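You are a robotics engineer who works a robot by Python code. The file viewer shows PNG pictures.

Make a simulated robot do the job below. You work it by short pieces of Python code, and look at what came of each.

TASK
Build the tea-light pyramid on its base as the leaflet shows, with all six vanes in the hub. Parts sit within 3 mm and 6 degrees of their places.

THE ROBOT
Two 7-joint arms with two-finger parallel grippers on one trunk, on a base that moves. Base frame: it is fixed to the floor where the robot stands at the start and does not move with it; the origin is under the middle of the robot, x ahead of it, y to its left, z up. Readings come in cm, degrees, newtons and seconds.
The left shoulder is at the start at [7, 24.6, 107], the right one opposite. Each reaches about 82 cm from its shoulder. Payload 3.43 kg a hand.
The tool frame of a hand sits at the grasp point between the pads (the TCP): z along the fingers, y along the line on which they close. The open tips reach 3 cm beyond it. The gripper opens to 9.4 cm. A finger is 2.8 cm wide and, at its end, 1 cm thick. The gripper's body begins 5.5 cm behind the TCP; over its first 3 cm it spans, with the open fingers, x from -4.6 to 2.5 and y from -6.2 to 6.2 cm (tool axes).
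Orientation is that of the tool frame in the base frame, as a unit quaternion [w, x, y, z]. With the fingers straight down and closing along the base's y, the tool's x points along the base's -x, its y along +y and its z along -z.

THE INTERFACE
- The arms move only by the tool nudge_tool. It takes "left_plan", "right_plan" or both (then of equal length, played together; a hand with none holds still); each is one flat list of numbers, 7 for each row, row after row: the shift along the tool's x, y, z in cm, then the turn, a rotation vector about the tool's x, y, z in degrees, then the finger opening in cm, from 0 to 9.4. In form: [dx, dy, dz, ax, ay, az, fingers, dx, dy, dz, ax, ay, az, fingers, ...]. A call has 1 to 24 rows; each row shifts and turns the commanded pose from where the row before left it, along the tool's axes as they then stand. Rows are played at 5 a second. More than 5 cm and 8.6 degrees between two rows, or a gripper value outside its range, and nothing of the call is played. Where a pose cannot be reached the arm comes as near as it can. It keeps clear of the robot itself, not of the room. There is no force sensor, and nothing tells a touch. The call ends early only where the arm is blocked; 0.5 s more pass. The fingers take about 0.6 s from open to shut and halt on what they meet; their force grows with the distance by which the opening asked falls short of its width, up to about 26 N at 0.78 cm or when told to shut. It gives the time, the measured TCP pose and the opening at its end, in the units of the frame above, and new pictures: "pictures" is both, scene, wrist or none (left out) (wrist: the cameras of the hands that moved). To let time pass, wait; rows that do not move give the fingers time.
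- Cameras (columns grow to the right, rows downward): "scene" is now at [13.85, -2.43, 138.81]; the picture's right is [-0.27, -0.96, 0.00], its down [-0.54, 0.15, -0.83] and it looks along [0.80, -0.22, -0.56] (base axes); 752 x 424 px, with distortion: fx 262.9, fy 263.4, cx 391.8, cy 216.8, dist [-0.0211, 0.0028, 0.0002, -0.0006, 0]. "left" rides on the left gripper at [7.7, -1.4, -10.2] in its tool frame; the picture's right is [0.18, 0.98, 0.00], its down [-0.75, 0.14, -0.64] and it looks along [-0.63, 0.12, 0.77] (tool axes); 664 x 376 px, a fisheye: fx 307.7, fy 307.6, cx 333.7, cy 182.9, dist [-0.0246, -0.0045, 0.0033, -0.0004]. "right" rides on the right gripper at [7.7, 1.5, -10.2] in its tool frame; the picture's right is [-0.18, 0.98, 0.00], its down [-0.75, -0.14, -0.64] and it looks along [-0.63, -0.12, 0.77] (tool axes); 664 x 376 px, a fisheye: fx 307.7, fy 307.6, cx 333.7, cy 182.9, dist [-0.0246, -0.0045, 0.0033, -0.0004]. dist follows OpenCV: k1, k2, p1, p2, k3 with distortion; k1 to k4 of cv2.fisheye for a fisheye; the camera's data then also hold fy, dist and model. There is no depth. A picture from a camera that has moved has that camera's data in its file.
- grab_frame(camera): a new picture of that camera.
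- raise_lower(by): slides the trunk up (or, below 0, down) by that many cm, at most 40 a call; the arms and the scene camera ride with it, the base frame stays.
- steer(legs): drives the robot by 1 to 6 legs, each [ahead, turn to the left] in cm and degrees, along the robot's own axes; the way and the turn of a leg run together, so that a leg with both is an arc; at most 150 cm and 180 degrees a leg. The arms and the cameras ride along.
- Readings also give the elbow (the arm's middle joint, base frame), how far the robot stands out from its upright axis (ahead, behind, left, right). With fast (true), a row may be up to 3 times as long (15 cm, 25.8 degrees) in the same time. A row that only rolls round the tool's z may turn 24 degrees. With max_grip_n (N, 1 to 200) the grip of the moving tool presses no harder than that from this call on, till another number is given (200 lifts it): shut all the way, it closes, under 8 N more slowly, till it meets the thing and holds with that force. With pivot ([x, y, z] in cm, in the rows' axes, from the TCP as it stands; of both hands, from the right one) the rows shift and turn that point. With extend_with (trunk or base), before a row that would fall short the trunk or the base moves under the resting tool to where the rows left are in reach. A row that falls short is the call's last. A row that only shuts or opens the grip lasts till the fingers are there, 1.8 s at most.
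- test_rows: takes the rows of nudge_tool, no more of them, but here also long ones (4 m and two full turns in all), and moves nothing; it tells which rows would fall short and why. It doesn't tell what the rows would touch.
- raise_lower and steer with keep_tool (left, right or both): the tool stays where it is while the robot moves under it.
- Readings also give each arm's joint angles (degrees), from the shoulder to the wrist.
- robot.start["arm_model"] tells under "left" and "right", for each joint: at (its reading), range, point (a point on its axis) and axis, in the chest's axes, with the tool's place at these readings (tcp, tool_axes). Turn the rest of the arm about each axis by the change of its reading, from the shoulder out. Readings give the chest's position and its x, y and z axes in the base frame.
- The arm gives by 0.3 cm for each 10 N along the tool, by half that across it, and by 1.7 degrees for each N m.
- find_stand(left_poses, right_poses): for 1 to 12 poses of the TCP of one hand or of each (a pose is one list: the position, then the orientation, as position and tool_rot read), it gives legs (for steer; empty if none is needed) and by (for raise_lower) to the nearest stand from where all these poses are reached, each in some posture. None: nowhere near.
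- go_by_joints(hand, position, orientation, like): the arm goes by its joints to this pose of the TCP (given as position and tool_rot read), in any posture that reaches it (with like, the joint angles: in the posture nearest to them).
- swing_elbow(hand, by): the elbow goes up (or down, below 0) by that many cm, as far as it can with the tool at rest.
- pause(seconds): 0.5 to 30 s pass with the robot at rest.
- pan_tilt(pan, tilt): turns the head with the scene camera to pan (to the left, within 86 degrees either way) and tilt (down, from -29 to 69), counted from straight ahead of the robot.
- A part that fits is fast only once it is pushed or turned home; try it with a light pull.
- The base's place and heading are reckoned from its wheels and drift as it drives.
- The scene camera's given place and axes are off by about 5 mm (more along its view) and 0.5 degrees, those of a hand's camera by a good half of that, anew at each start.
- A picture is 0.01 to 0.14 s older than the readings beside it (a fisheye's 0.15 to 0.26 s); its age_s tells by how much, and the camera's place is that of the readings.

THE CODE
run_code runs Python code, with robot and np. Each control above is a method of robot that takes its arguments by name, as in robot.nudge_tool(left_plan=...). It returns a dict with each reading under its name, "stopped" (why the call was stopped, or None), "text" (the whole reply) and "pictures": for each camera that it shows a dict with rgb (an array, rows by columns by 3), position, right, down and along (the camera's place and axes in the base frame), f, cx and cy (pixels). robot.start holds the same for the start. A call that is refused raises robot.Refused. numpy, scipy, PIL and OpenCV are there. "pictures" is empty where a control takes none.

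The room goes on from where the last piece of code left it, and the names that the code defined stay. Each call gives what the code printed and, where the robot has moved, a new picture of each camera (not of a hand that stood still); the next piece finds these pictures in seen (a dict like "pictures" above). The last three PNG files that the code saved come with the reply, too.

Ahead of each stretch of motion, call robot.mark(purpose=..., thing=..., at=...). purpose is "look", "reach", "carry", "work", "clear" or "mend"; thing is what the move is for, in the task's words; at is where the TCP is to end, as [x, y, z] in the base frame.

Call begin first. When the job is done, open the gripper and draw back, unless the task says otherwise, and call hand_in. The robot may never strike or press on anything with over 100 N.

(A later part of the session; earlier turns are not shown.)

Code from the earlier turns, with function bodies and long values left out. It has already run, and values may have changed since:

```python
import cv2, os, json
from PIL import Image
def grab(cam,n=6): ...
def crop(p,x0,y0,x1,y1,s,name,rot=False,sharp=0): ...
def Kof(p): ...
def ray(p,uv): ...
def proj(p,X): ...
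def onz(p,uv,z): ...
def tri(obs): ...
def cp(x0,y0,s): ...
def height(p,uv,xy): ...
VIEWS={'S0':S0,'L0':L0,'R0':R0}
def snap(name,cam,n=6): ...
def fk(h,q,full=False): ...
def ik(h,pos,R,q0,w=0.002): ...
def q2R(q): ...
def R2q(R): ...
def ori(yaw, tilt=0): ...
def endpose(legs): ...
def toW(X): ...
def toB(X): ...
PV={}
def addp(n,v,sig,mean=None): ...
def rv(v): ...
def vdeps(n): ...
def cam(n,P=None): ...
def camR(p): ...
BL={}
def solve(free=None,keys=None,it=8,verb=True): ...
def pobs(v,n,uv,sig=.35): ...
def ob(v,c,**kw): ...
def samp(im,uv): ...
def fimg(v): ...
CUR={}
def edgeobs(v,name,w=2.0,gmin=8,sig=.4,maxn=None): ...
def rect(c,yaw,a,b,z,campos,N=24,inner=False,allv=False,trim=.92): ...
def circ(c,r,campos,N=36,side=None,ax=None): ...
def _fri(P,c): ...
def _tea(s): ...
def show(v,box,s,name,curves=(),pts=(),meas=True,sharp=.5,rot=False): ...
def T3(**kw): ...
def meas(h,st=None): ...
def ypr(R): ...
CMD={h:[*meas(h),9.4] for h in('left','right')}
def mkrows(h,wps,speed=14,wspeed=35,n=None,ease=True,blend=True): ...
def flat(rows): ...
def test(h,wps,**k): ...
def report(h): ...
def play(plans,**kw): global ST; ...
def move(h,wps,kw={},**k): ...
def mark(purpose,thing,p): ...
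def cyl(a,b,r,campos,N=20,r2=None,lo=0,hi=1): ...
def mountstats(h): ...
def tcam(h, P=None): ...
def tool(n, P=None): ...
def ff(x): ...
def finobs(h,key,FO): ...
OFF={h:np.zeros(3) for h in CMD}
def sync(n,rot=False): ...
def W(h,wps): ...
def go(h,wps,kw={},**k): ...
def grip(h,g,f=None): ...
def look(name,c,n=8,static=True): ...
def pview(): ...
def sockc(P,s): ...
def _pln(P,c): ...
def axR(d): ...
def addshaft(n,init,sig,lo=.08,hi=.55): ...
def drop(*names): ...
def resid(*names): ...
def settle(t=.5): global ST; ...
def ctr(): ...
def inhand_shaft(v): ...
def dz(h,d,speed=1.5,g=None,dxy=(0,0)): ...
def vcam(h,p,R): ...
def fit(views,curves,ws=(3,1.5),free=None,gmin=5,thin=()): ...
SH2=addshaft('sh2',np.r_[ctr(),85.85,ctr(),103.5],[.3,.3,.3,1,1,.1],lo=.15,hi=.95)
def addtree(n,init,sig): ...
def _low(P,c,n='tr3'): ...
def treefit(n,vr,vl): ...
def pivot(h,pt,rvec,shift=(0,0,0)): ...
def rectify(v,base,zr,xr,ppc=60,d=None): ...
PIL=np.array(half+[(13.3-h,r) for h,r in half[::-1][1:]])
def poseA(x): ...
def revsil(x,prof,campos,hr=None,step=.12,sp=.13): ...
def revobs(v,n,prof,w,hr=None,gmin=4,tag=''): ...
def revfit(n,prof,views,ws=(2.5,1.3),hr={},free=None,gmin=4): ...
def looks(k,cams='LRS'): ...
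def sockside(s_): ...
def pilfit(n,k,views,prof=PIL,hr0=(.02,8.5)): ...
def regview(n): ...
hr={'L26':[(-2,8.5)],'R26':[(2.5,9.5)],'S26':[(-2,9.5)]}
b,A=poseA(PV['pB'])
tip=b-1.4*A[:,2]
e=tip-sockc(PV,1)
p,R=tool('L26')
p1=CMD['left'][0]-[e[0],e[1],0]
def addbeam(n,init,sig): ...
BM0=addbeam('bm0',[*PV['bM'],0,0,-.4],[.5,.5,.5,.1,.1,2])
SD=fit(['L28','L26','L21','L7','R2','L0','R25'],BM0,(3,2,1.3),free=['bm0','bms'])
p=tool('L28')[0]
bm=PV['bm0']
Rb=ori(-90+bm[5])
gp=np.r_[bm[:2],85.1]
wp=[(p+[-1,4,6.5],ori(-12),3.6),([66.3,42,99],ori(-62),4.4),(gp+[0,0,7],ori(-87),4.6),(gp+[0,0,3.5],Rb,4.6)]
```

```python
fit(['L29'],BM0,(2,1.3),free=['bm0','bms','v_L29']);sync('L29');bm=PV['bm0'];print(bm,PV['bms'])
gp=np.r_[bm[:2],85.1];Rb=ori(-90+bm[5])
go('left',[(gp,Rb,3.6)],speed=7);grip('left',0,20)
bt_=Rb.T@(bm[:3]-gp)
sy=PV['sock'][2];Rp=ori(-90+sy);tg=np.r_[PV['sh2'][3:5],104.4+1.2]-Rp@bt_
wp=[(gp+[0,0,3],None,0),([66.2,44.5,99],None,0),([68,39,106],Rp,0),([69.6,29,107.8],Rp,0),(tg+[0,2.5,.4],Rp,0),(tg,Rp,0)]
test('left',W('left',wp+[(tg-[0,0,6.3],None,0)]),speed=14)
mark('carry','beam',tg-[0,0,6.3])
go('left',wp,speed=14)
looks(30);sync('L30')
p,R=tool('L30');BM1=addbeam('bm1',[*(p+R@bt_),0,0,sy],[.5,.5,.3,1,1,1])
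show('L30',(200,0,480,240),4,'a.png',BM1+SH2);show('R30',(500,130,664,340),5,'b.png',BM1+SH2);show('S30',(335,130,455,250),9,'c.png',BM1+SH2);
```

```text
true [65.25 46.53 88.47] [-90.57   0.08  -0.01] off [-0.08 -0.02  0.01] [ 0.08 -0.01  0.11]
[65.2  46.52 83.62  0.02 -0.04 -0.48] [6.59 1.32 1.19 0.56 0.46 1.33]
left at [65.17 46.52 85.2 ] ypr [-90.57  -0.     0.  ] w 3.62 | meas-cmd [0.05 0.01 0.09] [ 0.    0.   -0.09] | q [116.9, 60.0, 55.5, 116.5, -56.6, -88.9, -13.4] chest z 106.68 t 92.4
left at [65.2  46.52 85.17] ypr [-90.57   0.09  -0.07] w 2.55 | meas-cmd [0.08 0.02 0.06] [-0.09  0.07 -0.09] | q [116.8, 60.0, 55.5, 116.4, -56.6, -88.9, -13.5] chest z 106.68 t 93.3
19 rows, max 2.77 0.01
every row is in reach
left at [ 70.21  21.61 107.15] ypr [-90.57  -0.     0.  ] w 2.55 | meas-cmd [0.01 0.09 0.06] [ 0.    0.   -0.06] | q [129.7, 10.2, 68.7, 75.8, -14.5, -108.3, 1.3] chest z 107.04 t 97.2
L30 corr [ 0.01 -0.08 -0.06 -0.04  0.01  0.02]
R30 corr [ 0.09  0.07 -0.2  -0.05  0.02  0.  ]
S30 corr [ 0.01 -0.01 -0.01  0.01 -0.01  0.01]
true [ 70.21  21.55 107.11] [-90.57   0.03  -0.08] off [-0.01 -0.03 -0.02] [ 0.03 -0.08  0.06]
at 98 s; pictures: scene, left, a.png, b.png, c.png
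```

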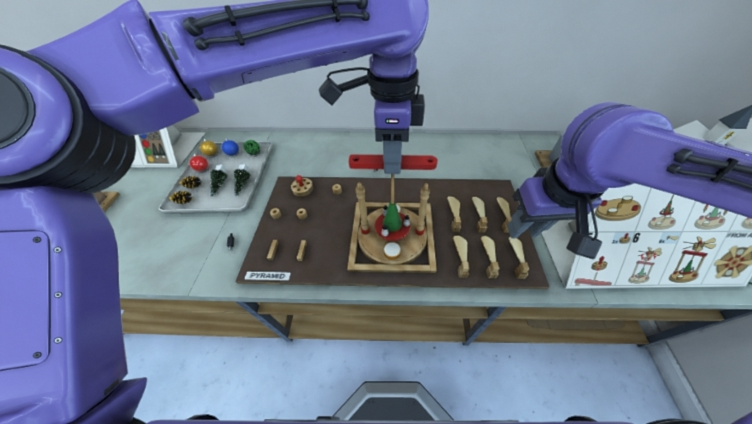

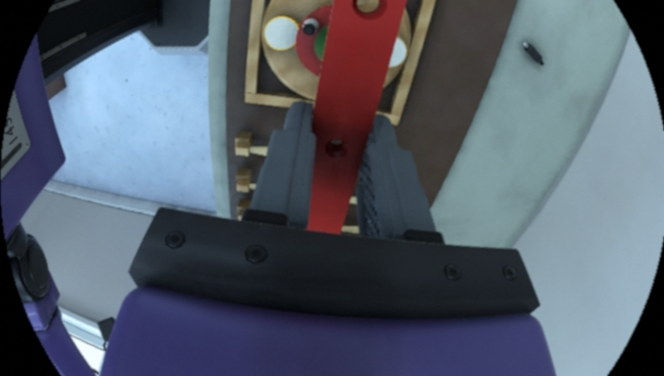

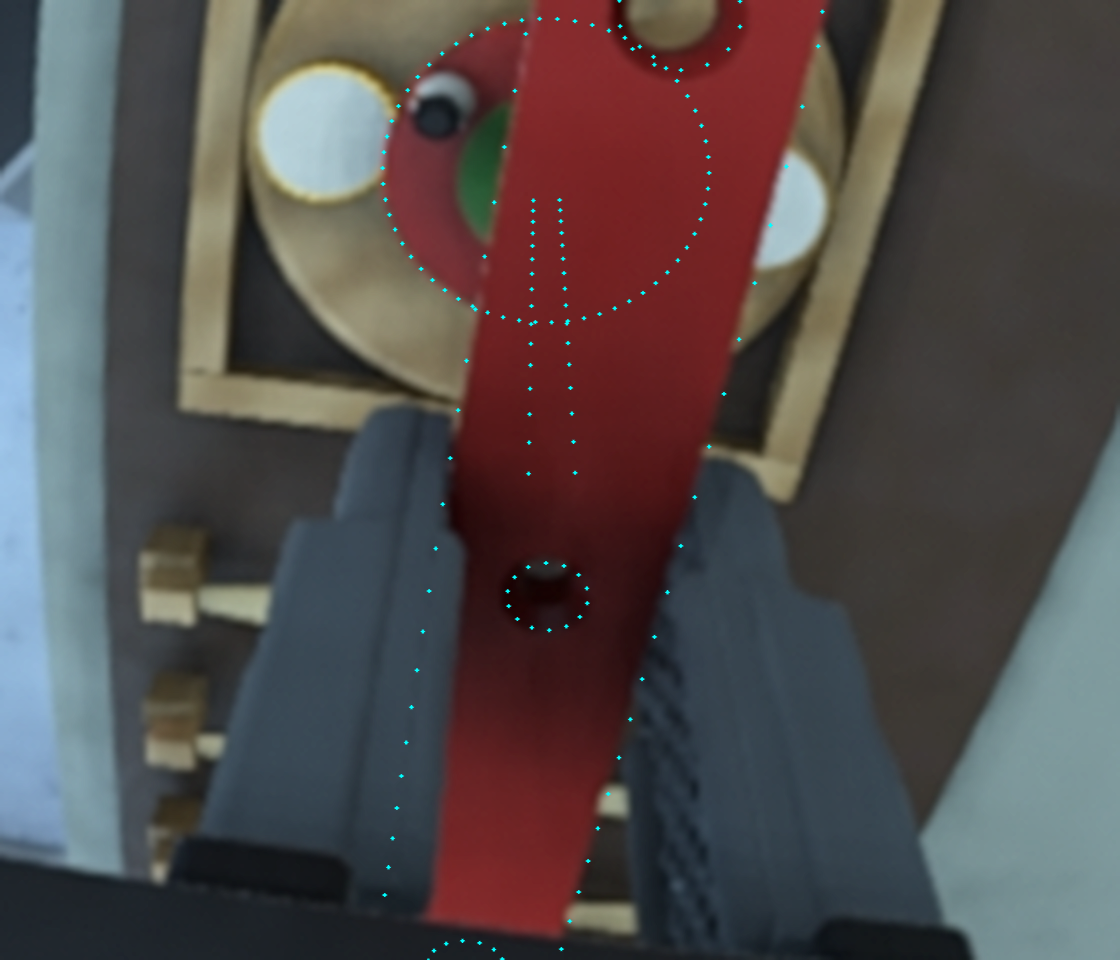

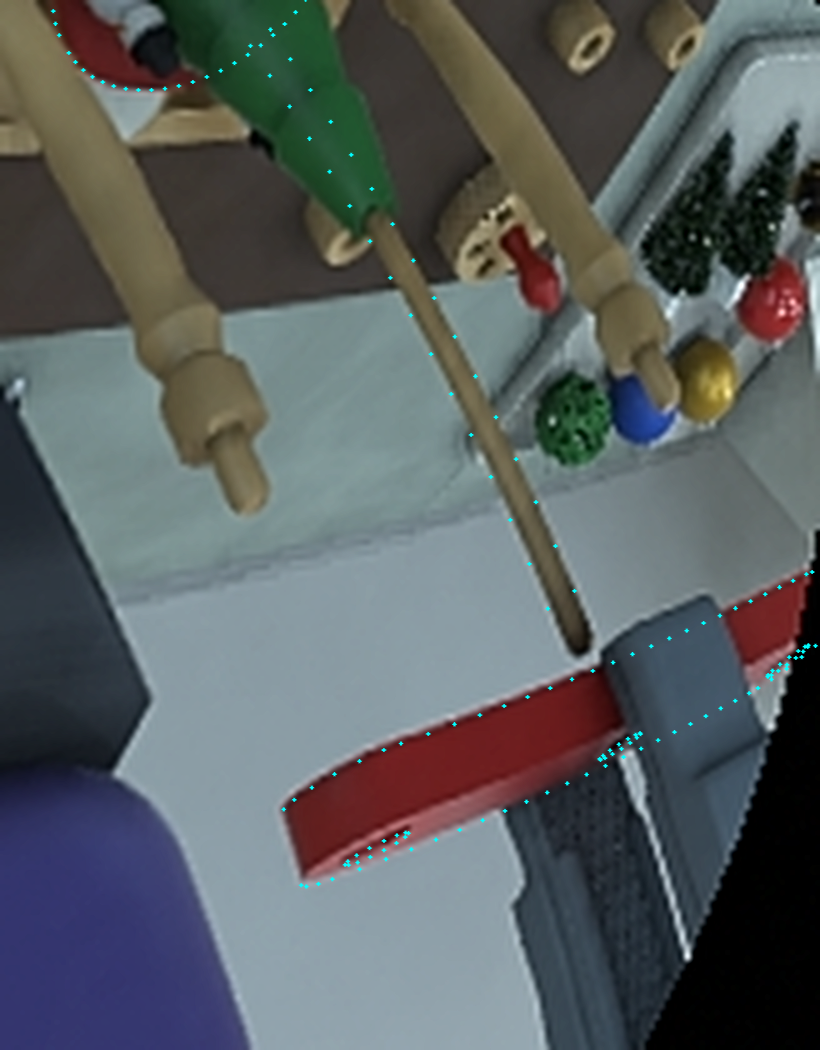

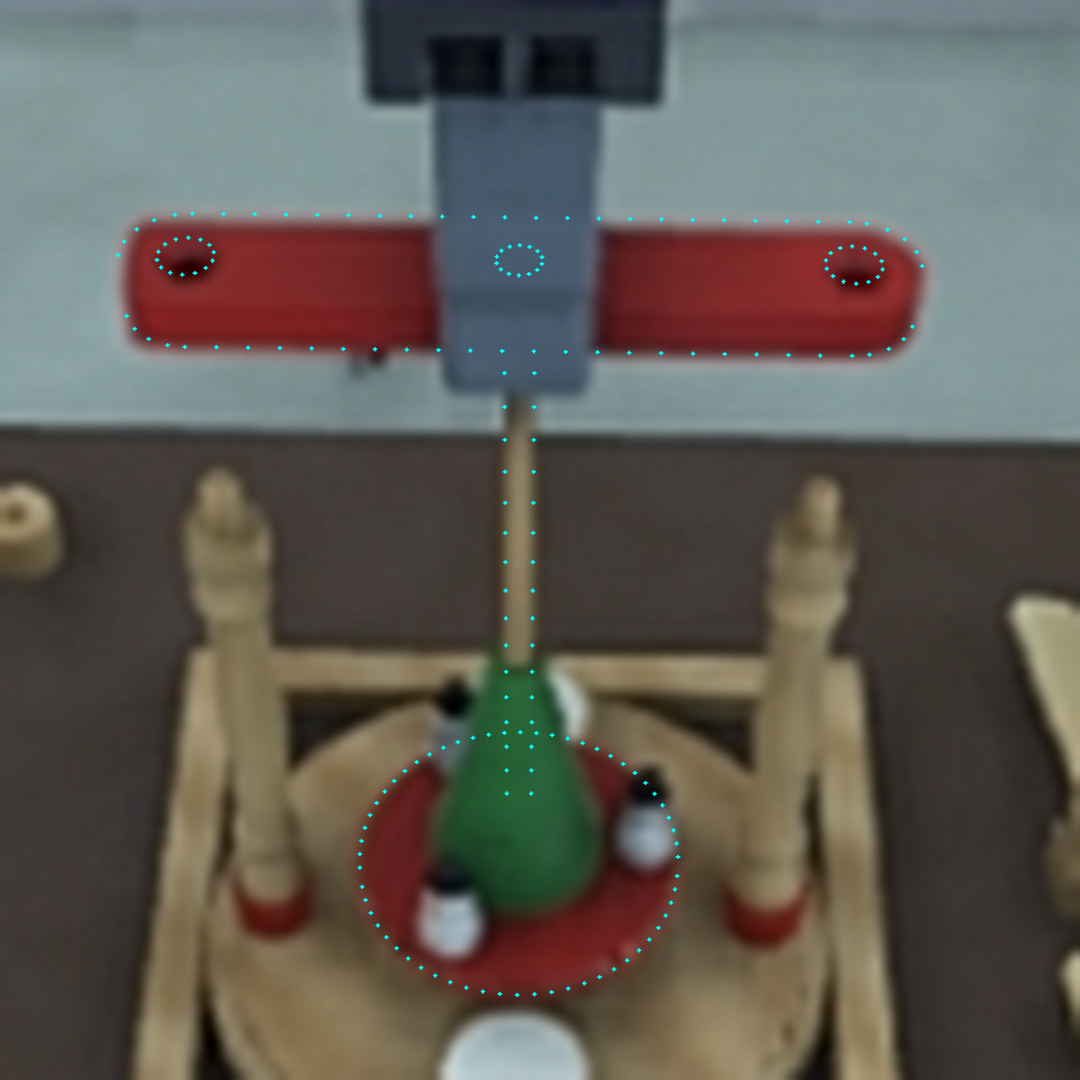

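```python
VIEWS['L30']['mask']=[[(290,101),(314,101),(317,135),(308,232),(245,225)],[(372,113),(390,113),(440,240),(358,240)]]
VIEWS['S30']['mask']=[[(383,135),(402,135),(402,174),(383,174)]]
VIEWS['R30']['mask']=[[(620,258),(643,248),(655,285),(640,320),(600,292),(624,278)]]
for v in('L30','R30','S30'): BL.pop(('e',v,'teaF'),None)
SH3=addshaft('sh3',PV['sh2'].copy(),[.1,.1,.1,1,1,.1],lo=.52,hi=.96)
fit(['L26','L27','L28','L22','R25','R28','R30','S29'],SH3,(2.5,1.3),free=['sh3'],thin=['sh3'])
addp('pA6',[*sockc(PV,-1)[:2],84.85,0,0],[.04,.04,.1,3,3]);addp('pB6',[*sockc(PV,1)[:2],84.85,0,0],[.04,.04,.1,3,3])
drop('pA5@R25','pA5@S25')
nA=revfit('pA6',PIL,['L26','L27','L28','R30','S30'],hr={v:[(.02,15)] for v in VIEWS})
nB=revfit('pB6',PIL,['R29','R30','S29','S30'],hr={v:[(2.5,15)] for v in VIEWS})
fit(['L30','R30','S30'],BM1[:1],(3,2,1.3),free=['bm1']);fit(['L30'],BM1,(3,2,1.3),free=['bm1'],gmin=3)
SD=solve(verb=False)
def ptop(n): b,A=poseA(PV[n]);return b+A[:,2]*14.6
def bholes(n,dz=-1.2):
    x=PV[n];A=rv([0,0,x[5]])@rv([x[3],x[4],0]);return [x[:3]+A@[0,k*PV['bms'][0],dz] for k in(1,0,-1)]
print(PV['bm1'],SD['bm1']);print('holes',*bholes('bm1'));print('tops',ptop('pB6'),PV['sh3'][3:],ptop('pA6'),SD['sh3'],SD['pB6'],SD['pA6']);sync('L30');resid(*BM1)
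show('L30',(200,0,480,240),4,'a.png',BM1);show('R30',(500,130,664,340),5,'b.png',BM1[:1]+['sh3',nA['R30'],nB['R30']]);show('S30',(335,130,455,250),9,'c.png',BM1+[nA['S30'],nB['S30']]);
```

```text
pA6 [70.23 14.95 84.77 -0.06  0.21] [0.01 0.01 0.01 0.04 0.06]
pB6 [70.33 28.09 84.81 -0.47 -0.11] [0.02 0.02 0.02 0.16 0.15]
[ 70.18  21.57 105.56  -0.03  -0.07  -0.57] [0.03 0.03 0.03 0.13 0.48 0.11]
holes [ 70.25  28.17 104.36] [ 70.19  21.57 104.36] [ 70.12  14.98 104.37]
tops [70.21 28.09 99.41] [ 70.27  21.59 103.5 ] [70.21 15.   99.38] [0.02 0.01 0.03 0.02 0.01 0.1 ] [0.03 0.03 0.03 0.17 0.16] [0.02 0.02 0.03 0.05 0.07]
true [ 70.2   21.58 107.11] [-90.58   0.04  -0.06] off [-0.   -0.05 -0.02] [ 0.04 -0.06  0.07]
L30 bm1o 18 0.12 0.19; R30 bm1o 24 -0.01 0.08; S30 bm1o 46 0.18 0.23; L30 bm1M 4 -0.41 0.56;
at 98 s; pictures: a.png, b.png, c.png
```

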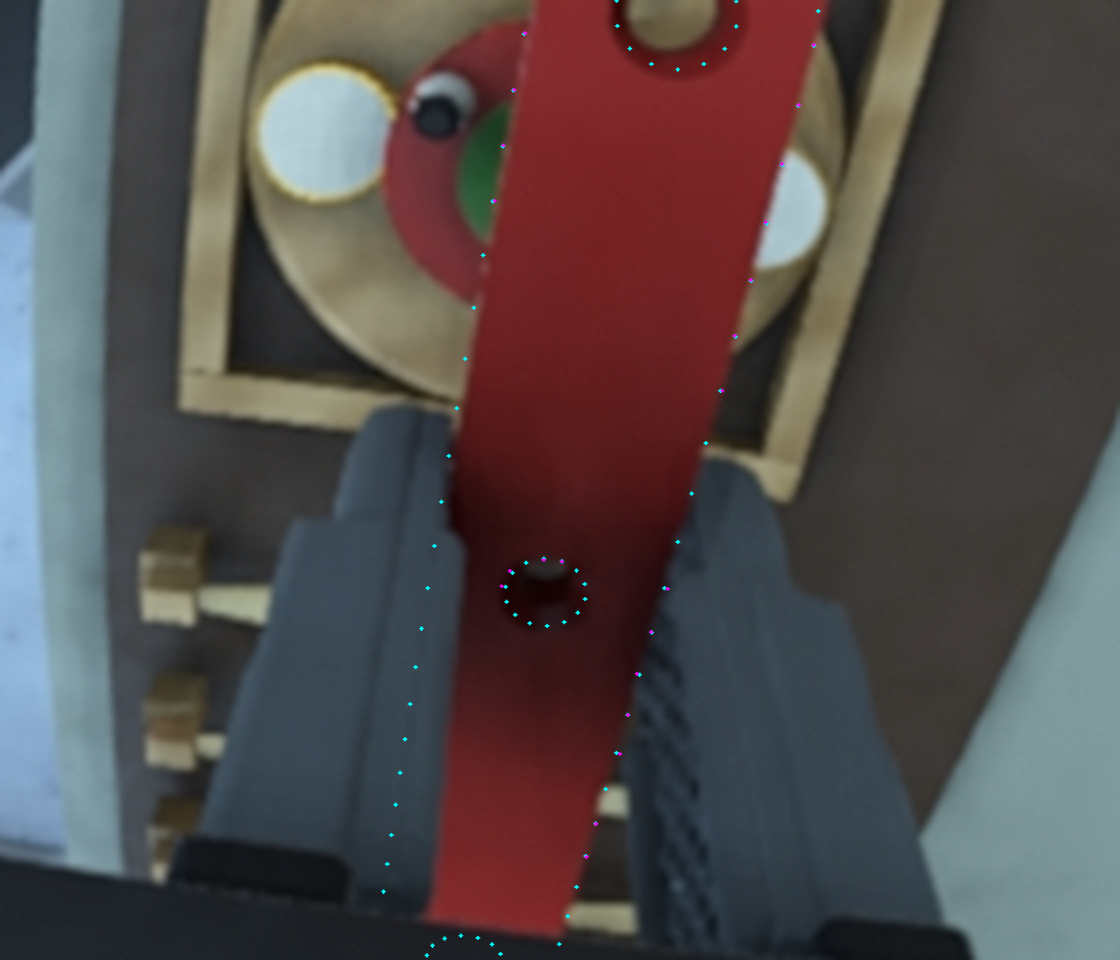

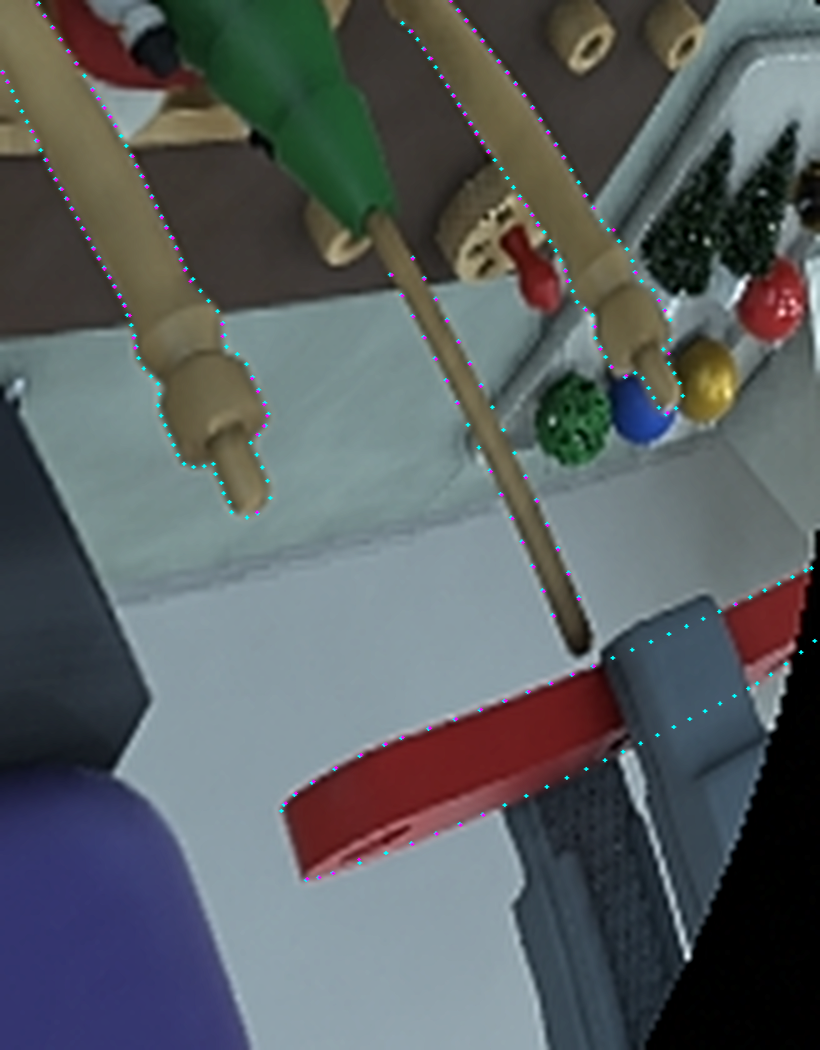

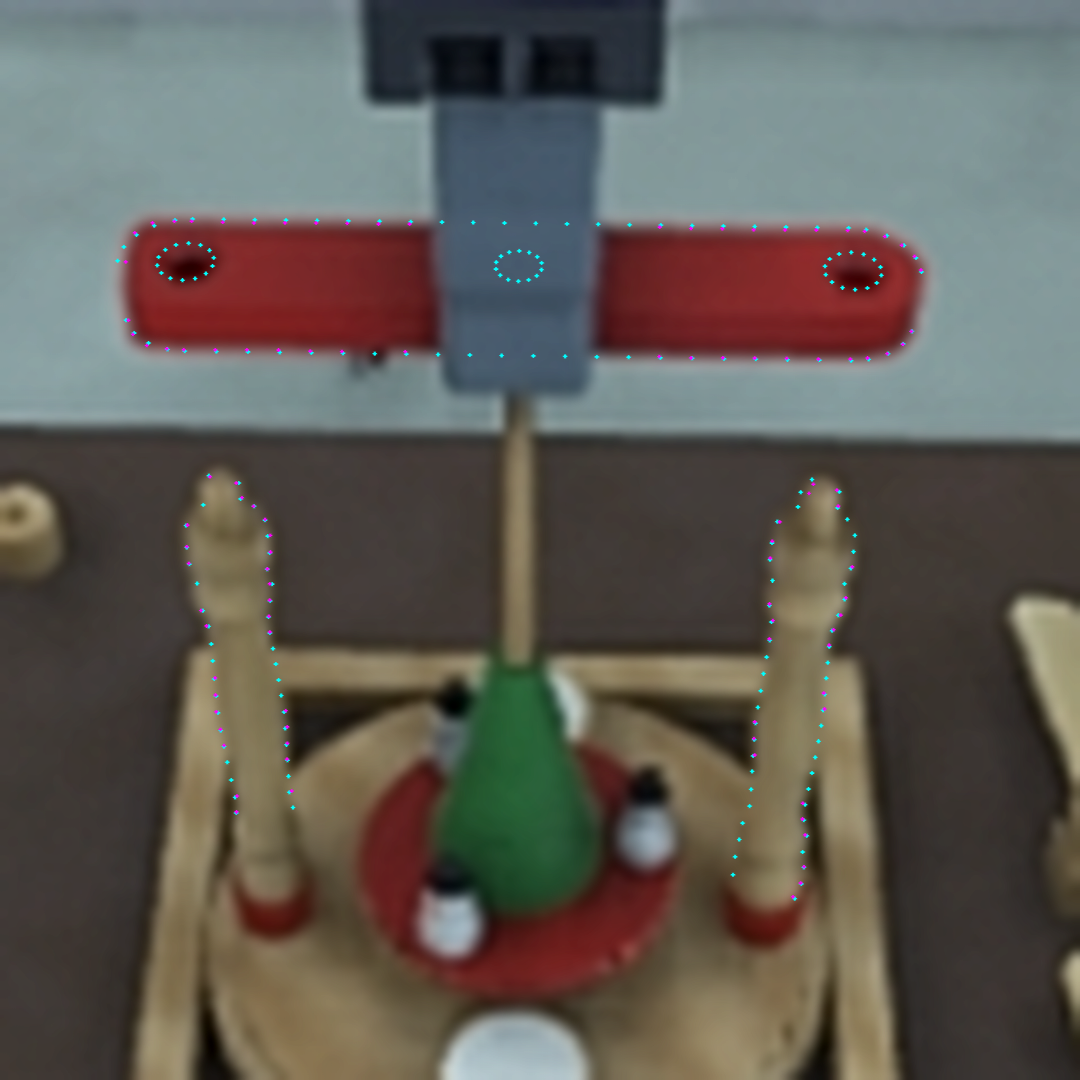

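```python
p,R=tool('L30');bt_=R.T@(PV['bm1'][:3]-p)
p1=CMD['left'][0]+[.08,0,0]
move('left',[(p1-[0,0,.4],None,0),(p1-[0,0,4.5],None,0)],speed=2.5)
looks(31);sync('L31')
def beamfit(n,k):
    L,R_,S='L%d'%k,'R%d'%k,'S%d'%k;p,R=tool(L);B=addbeam(n,[*(p+R@bt_),0,0,sy],[.3,.3,.3,1,.5,1]);VIEWS[L]['mask']=VIEWS['L30']['mask']
    for v in(L,R_,S): BL.pop(('e',v,'teaF'),None)
    for v in(R_,S):
        pts=np.array([p+R@[a,b_,z] for a in(-1.4,1.4) for b_ in(-3.3,-1.3) for z in(-5,3)]+[p+R@[a,b_,z] for a in(-1.4,1.4) for b_ in(1.3,3.3) for z in(-5,3)])
        VIEWS[v]['mask']=[cv2.convexHull(proj(cam(v),pts[i:i+8]).astype(np.float32))[:,0] for i in(0,8)]
    fit([L,R_,S],B[:1],(3,2,1.3),free=[n]);SD=fit([L],B,(3,2,1.3),free=[n],gmin=3)
    print(PV[n],'in tool',R.T@(PV[n][:3]-p),'was',bt_);print('holes',*bholes(n));return B
B=beamfit('bm2',31);print('tops',ptop('pB6'),PV['sh3'][3:],ptop('pA6'))
pp=[ptop('pB6')+[0,0,.1]+.39*np.array([np.cos(a),np.sin(a),0]) for a in np.linspace(0,6.28,16)]
show('L31',(280,0,440,200),5,'a.png',B,pts=pp);show('R31',(500,130,664,320),6,'b.png',B[:1]+['sh3']);show('S31',(335,140,455,250),9,'c.png',B);
```

```text
left at [ 70.37  21.48 102.76] ypr [-90.57  -0.     0.  ] w 2.55 | meas-cmd [ 0.09 -0.04  0.17] [ 0.    0.   -0.06] | q [126.0, 11.5, 67.9, 80.2, -21.1, -102.0, 0.4] chest z 107.0 t 100.4
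L31 corr [-0.04  0.07 -0.08  0.    0.01  0.04]
R31 corr [ 0.06  0.04 -0.14 -0.02  0.03  0.  ]
S31 corr [ 0.   -0.   -0.    0.01  0.    0.01]
true [ 70.34  21.56 102.66] [-90.58  -0.03  -0.05] off [-0.06 -0.04 -0.07] [-0.03 -0.05  0.07]
[ 70.32  21.63 101.12  -0.1    0.11  -0.66] in tool [ 0.07 -0.02  1.54] was [-0.   -0.02  1.54]
holes [70.39 28.22 99.9 ] [70.32 21.63 99.92] [70.24 15.03 99.93]
tops [70.21 28.09 99.41] [ 70.27  21.59 103.5 ] [70.21 15.   99.38]
at 101 s; pictures: scene, left, a.png, b.png, c.png
```

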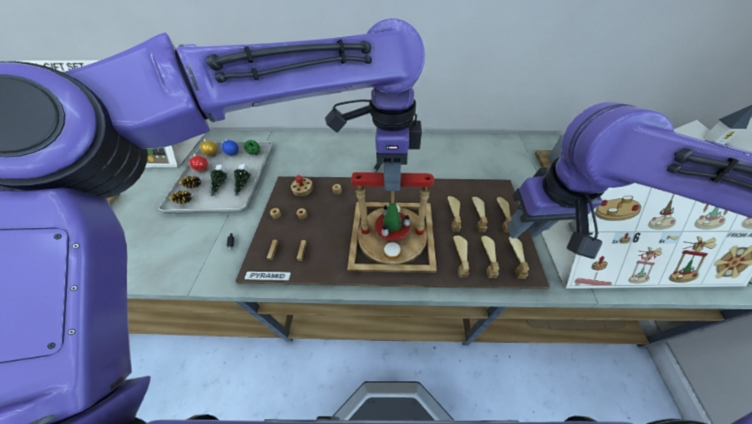

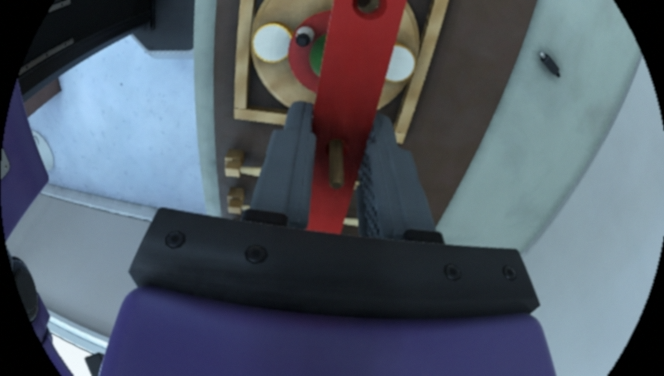

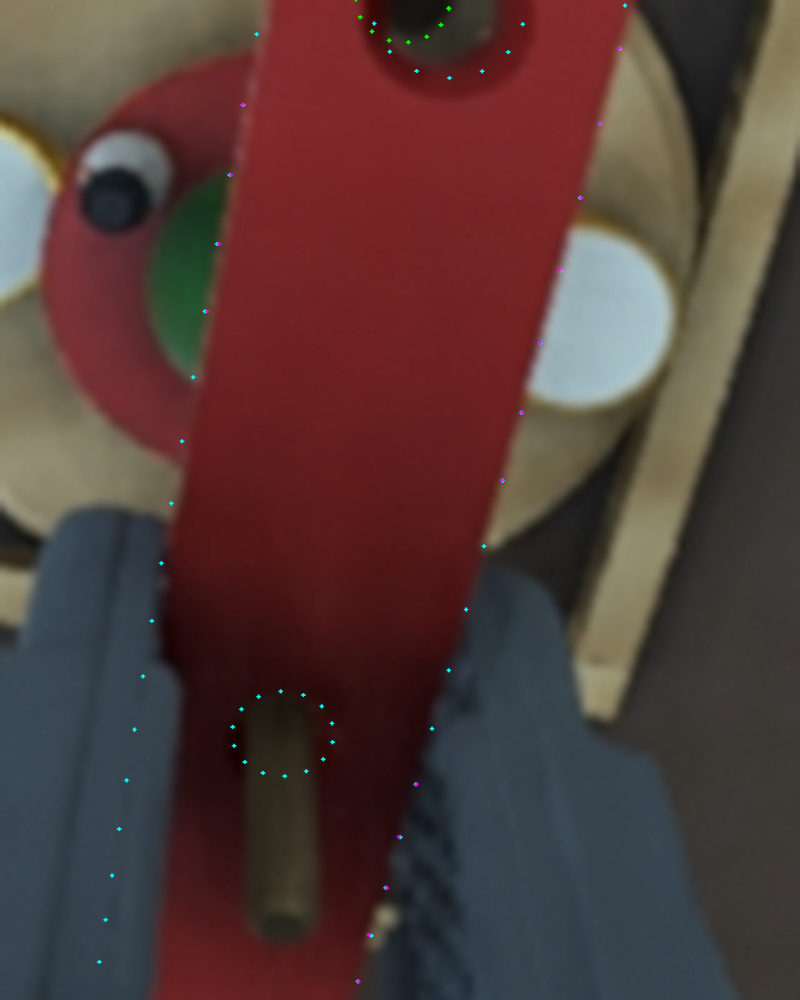

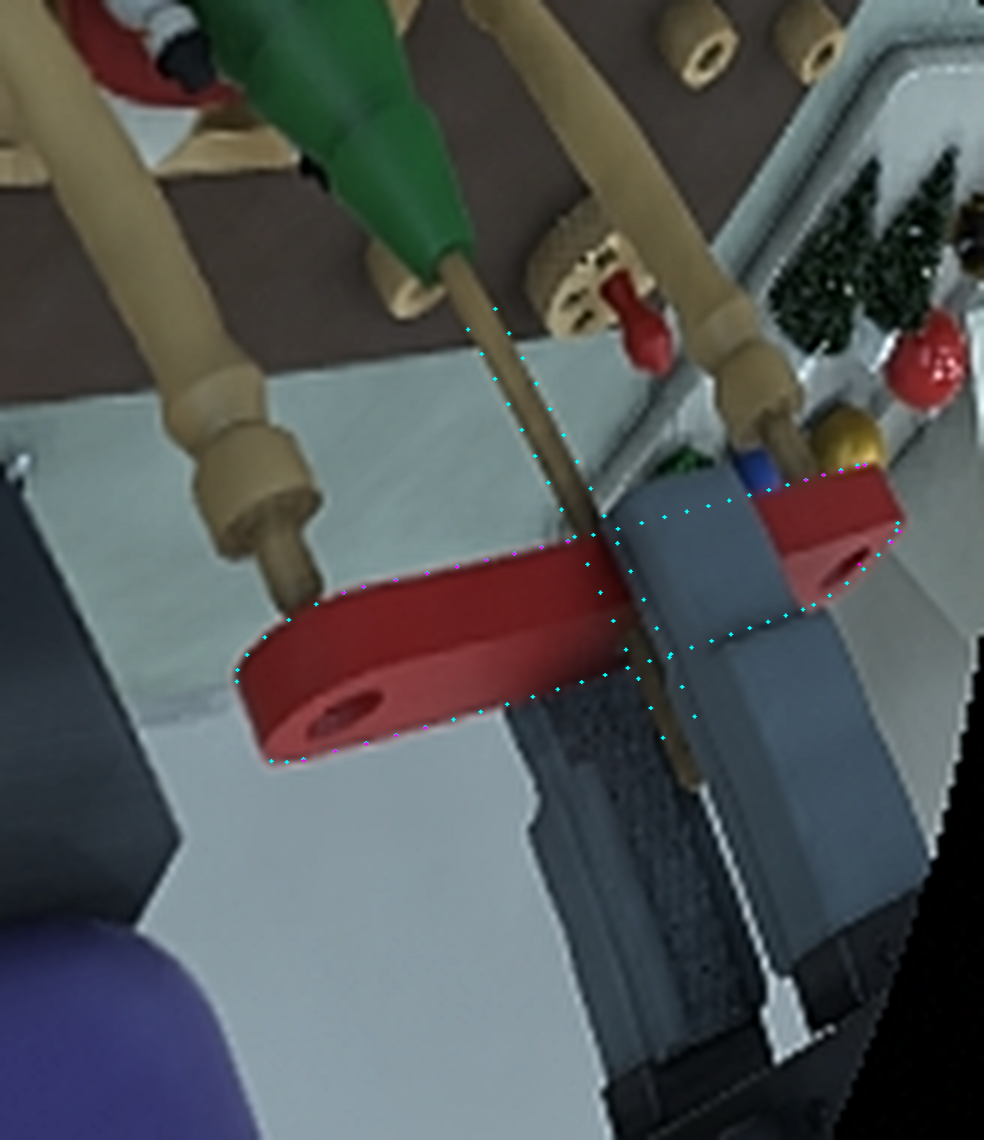

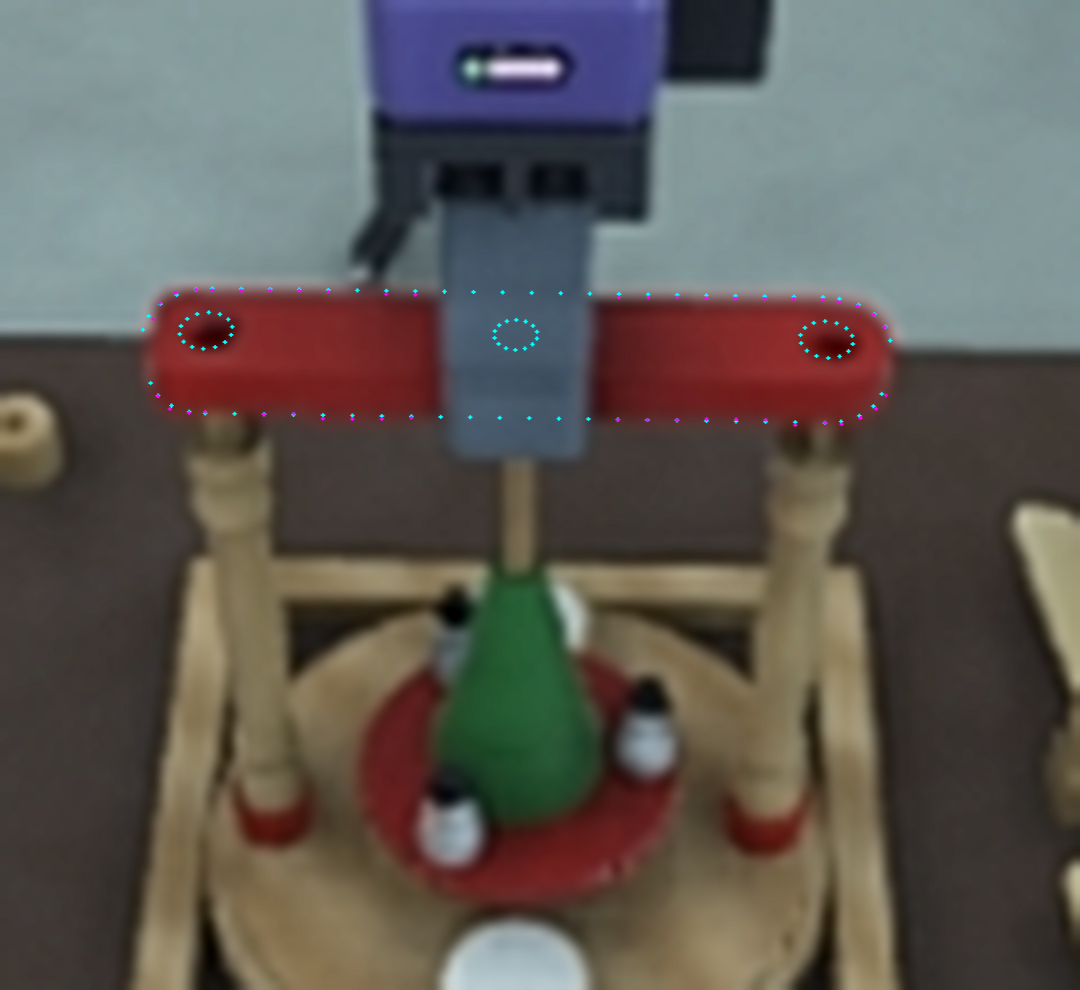

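```python
p1=CMD['left'][0]+[-.055,-.06,0]
move('left',[(p1-[0,0,.2],None,0),(p1-[0,0,1.3],None,0)],speed=1.5)
looks(32);sync('L32');B=beamfit('bm3',32)
show('L32',(280,0,440,200),5,'a.png',B);show('R32',(500,130,664,320),6,'b.png',B[:1]+['sh3']);
```

```text
left at [ 70.26  21.53 101.28] ypr [-90.57  -0.     0.  ] w 2.55 | meas-cmd [ 0.04  0.07 -0.01] [ 0.    0.   -0.06] | q [125.1, 11.6, 67.3, 81.3, -22.8, -99.9, 0.0] chest z 107.0 t 102.4
L32 corr [ 0.05 -0.03  0.07 -0.01  0.   -0.  ]
R32 corr [ 0.04  0.03 -0.16 -0.01 -0.02 -0.  ]
S32 corr [ 0.02 -0.01  0.    0.01  0.01  0.01]
true [ 70.3   21.5  101.34] [-90.58   0.01  -0.02] off [-0.08 -0.03 -0.05] [ 0.01 -0.02  0.07]
[70.29 21.4  99.81  0.04 -0.08 -0.54] in tool [-0.09 -0.02  1.54] was [-0.   -0.02  1.54]
holes [70.35 28.   98.61] [70.29 21.41 98.61] [70.23 14.81 98.6 ]
at 103 s; pictures: scene, left, a.png, b.png
```

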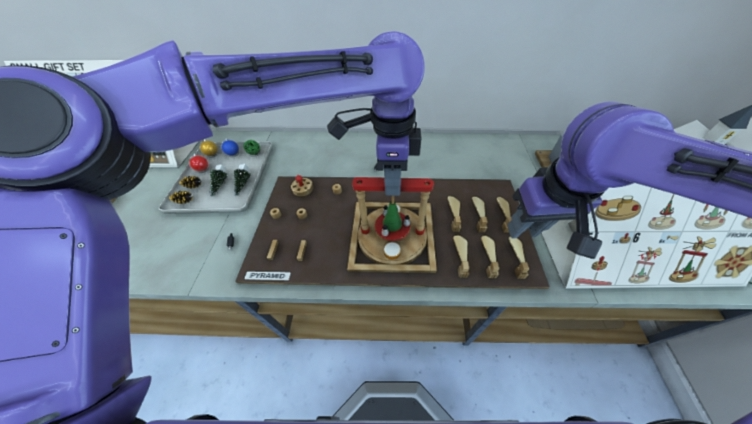

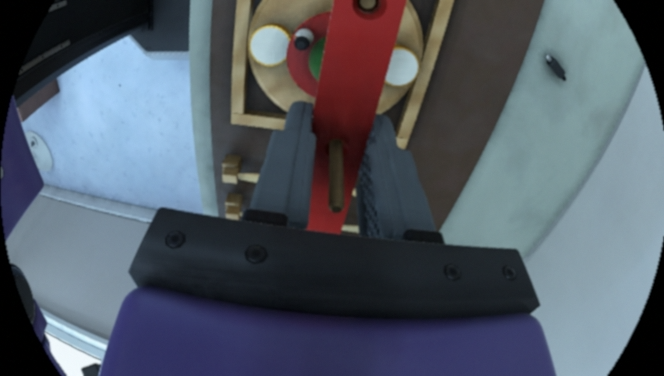

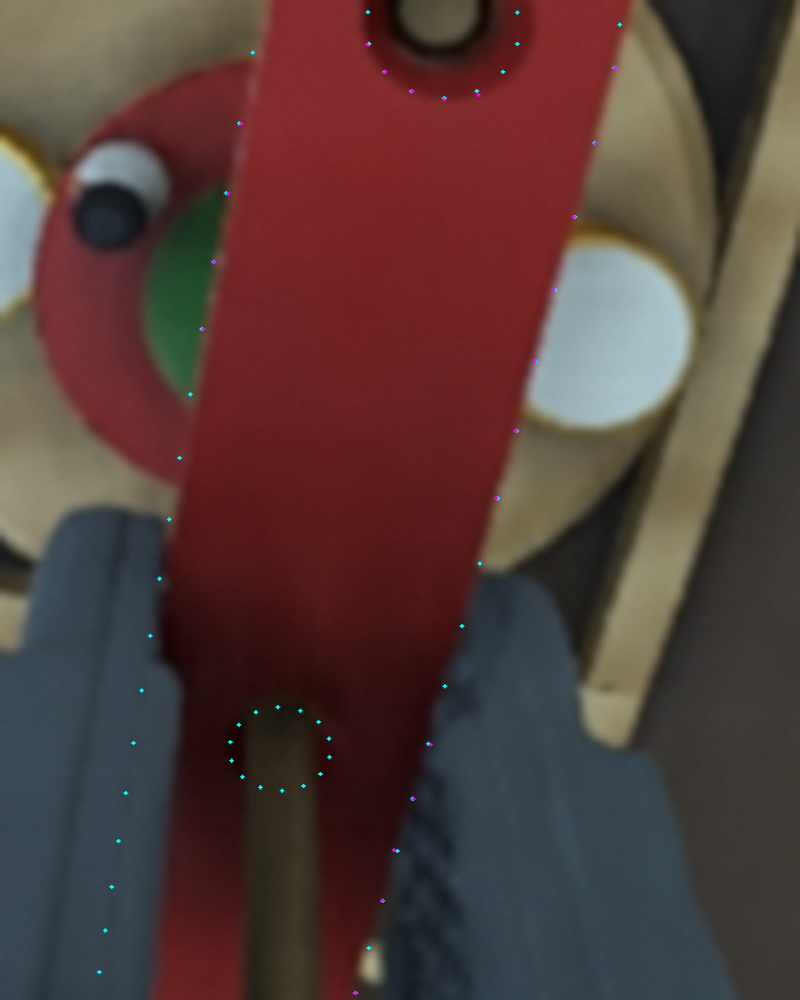

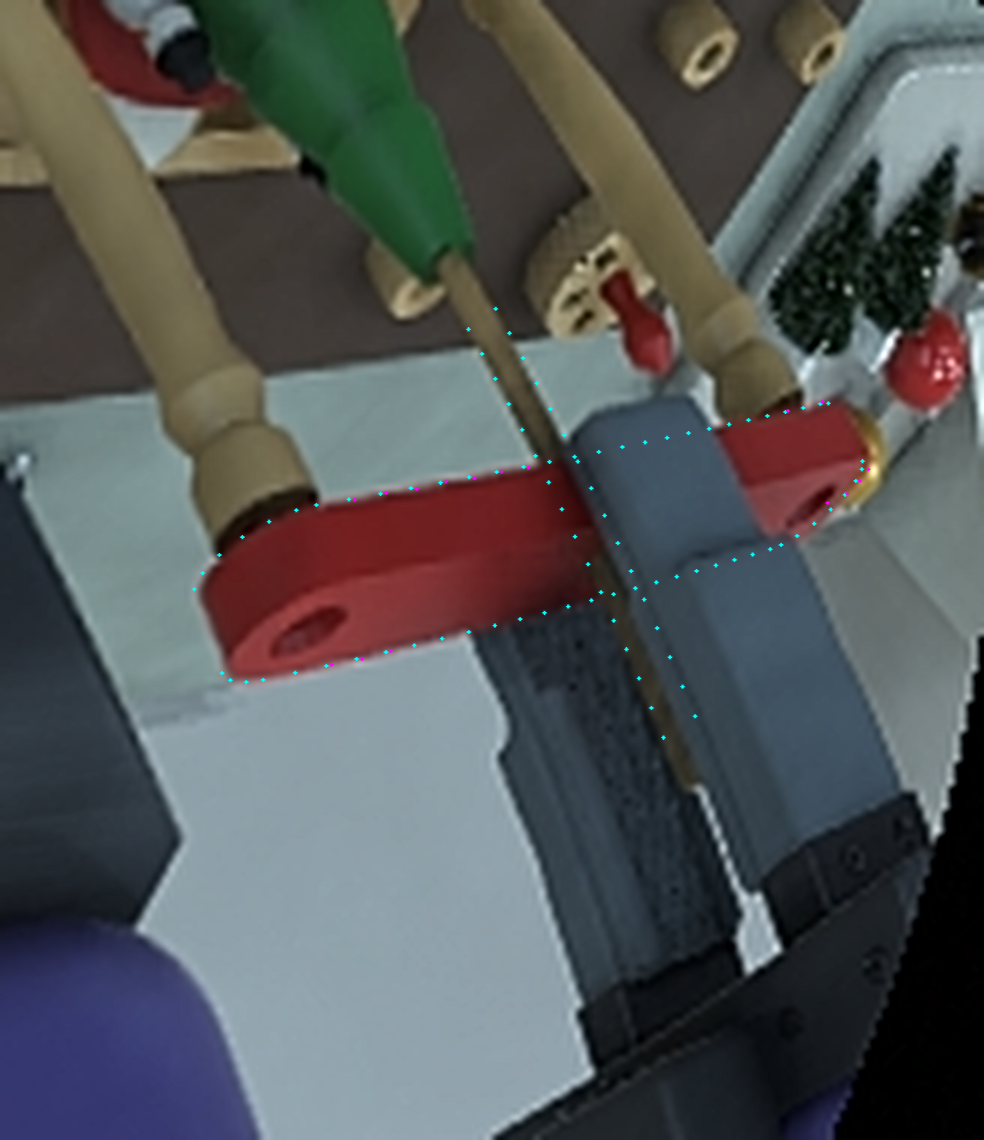

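```python
drop(*B)
mark('work','beam',tool('L32')[0]-[0,0,.5])
dz('left',-.72,speed=1.5)
looks(33);sync('L33');B=beamfit('bm4',33);drop(*B)
print(PV['ball'])
Image.fromarray(np.hstack([rectify(v,PV['ball'],(79.5,88.5),(-3.5,3.5),ppc=55) for v in('R16','R18','R15','L29')])).save('a.png')
show('R33',(500,130,664,320),5,'b.png');
def topview(v,c,z,half=3.5,ppc=80,name=None):
    """view resampled on the level plane z: up = +x (ahead), left = +y"""
    cc=cam(v);s=np.arange(half,-half,-1/ppc);Y,X=np.meshgrid(s,s)
    P=np.stack([c[0]+X,c[1]+Y,np.full(X.shape,z)],-1);uv=proj(cc,P.reshape(-1,3)).reshape(*X.shape,2).astype(np.float32)
    im=cv2.remap(cc['rgb'],uv[...,0],uv[...,1],cv2.INTER_LANCZOS4);im=np.clip(im*1.3,0,255).astype(np.uint8)
    k=int(round(half*ppc));im[k,::8]=(255,0,0);im[::8,k]=(255,0,0)
    if name: Image.fromarray(im).save(name)
    return im
Image.fromarray(np.hstack([topview(v,PV['ball'],82.6,ppc=70) for v in('L4','L3','L29')])).save('c.png')
```

```text
left at [ 70.12  21.54 100.9 ] ypr [-90.57   0.07   0.09] w 2.55 | meas-cmd [-0.11  0.08  0.33] [-0.07 -0.09 -0.06] | q [124.0, 12.0, 68.1, 81.9, -24.2, -99.7, 0.7] chest z 106.99 t 104.0
L33 corr [ 0.11 -0.08 -0.11  0.01 -0.01  0.04]
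R33 corr [ 0.05  0.03 -0.14 -0.02  0.02  0.  ]
S33 corr [ 0.   -0.01 -0.    0.01  0.    0.01]
true [ 70.21  21.45 100.79] [-90.52   0.08   0.03] off [ 0.01  0.01 -0.22] [0.08 0.03 0.02]
[70.21 21.36 99.25  0.06 -0.3  -0.39] in tool [-0.09 -0.    1.54] was [-0.   -0.02  1.54]
holes [70.26 27.96 98.05] [70.21 21.36 98.05] [70.17 14.77 98.04]
[85.94 47.46 85.66]
at 104 s; pictures: scene, left, a.png, b.png, c.png
```

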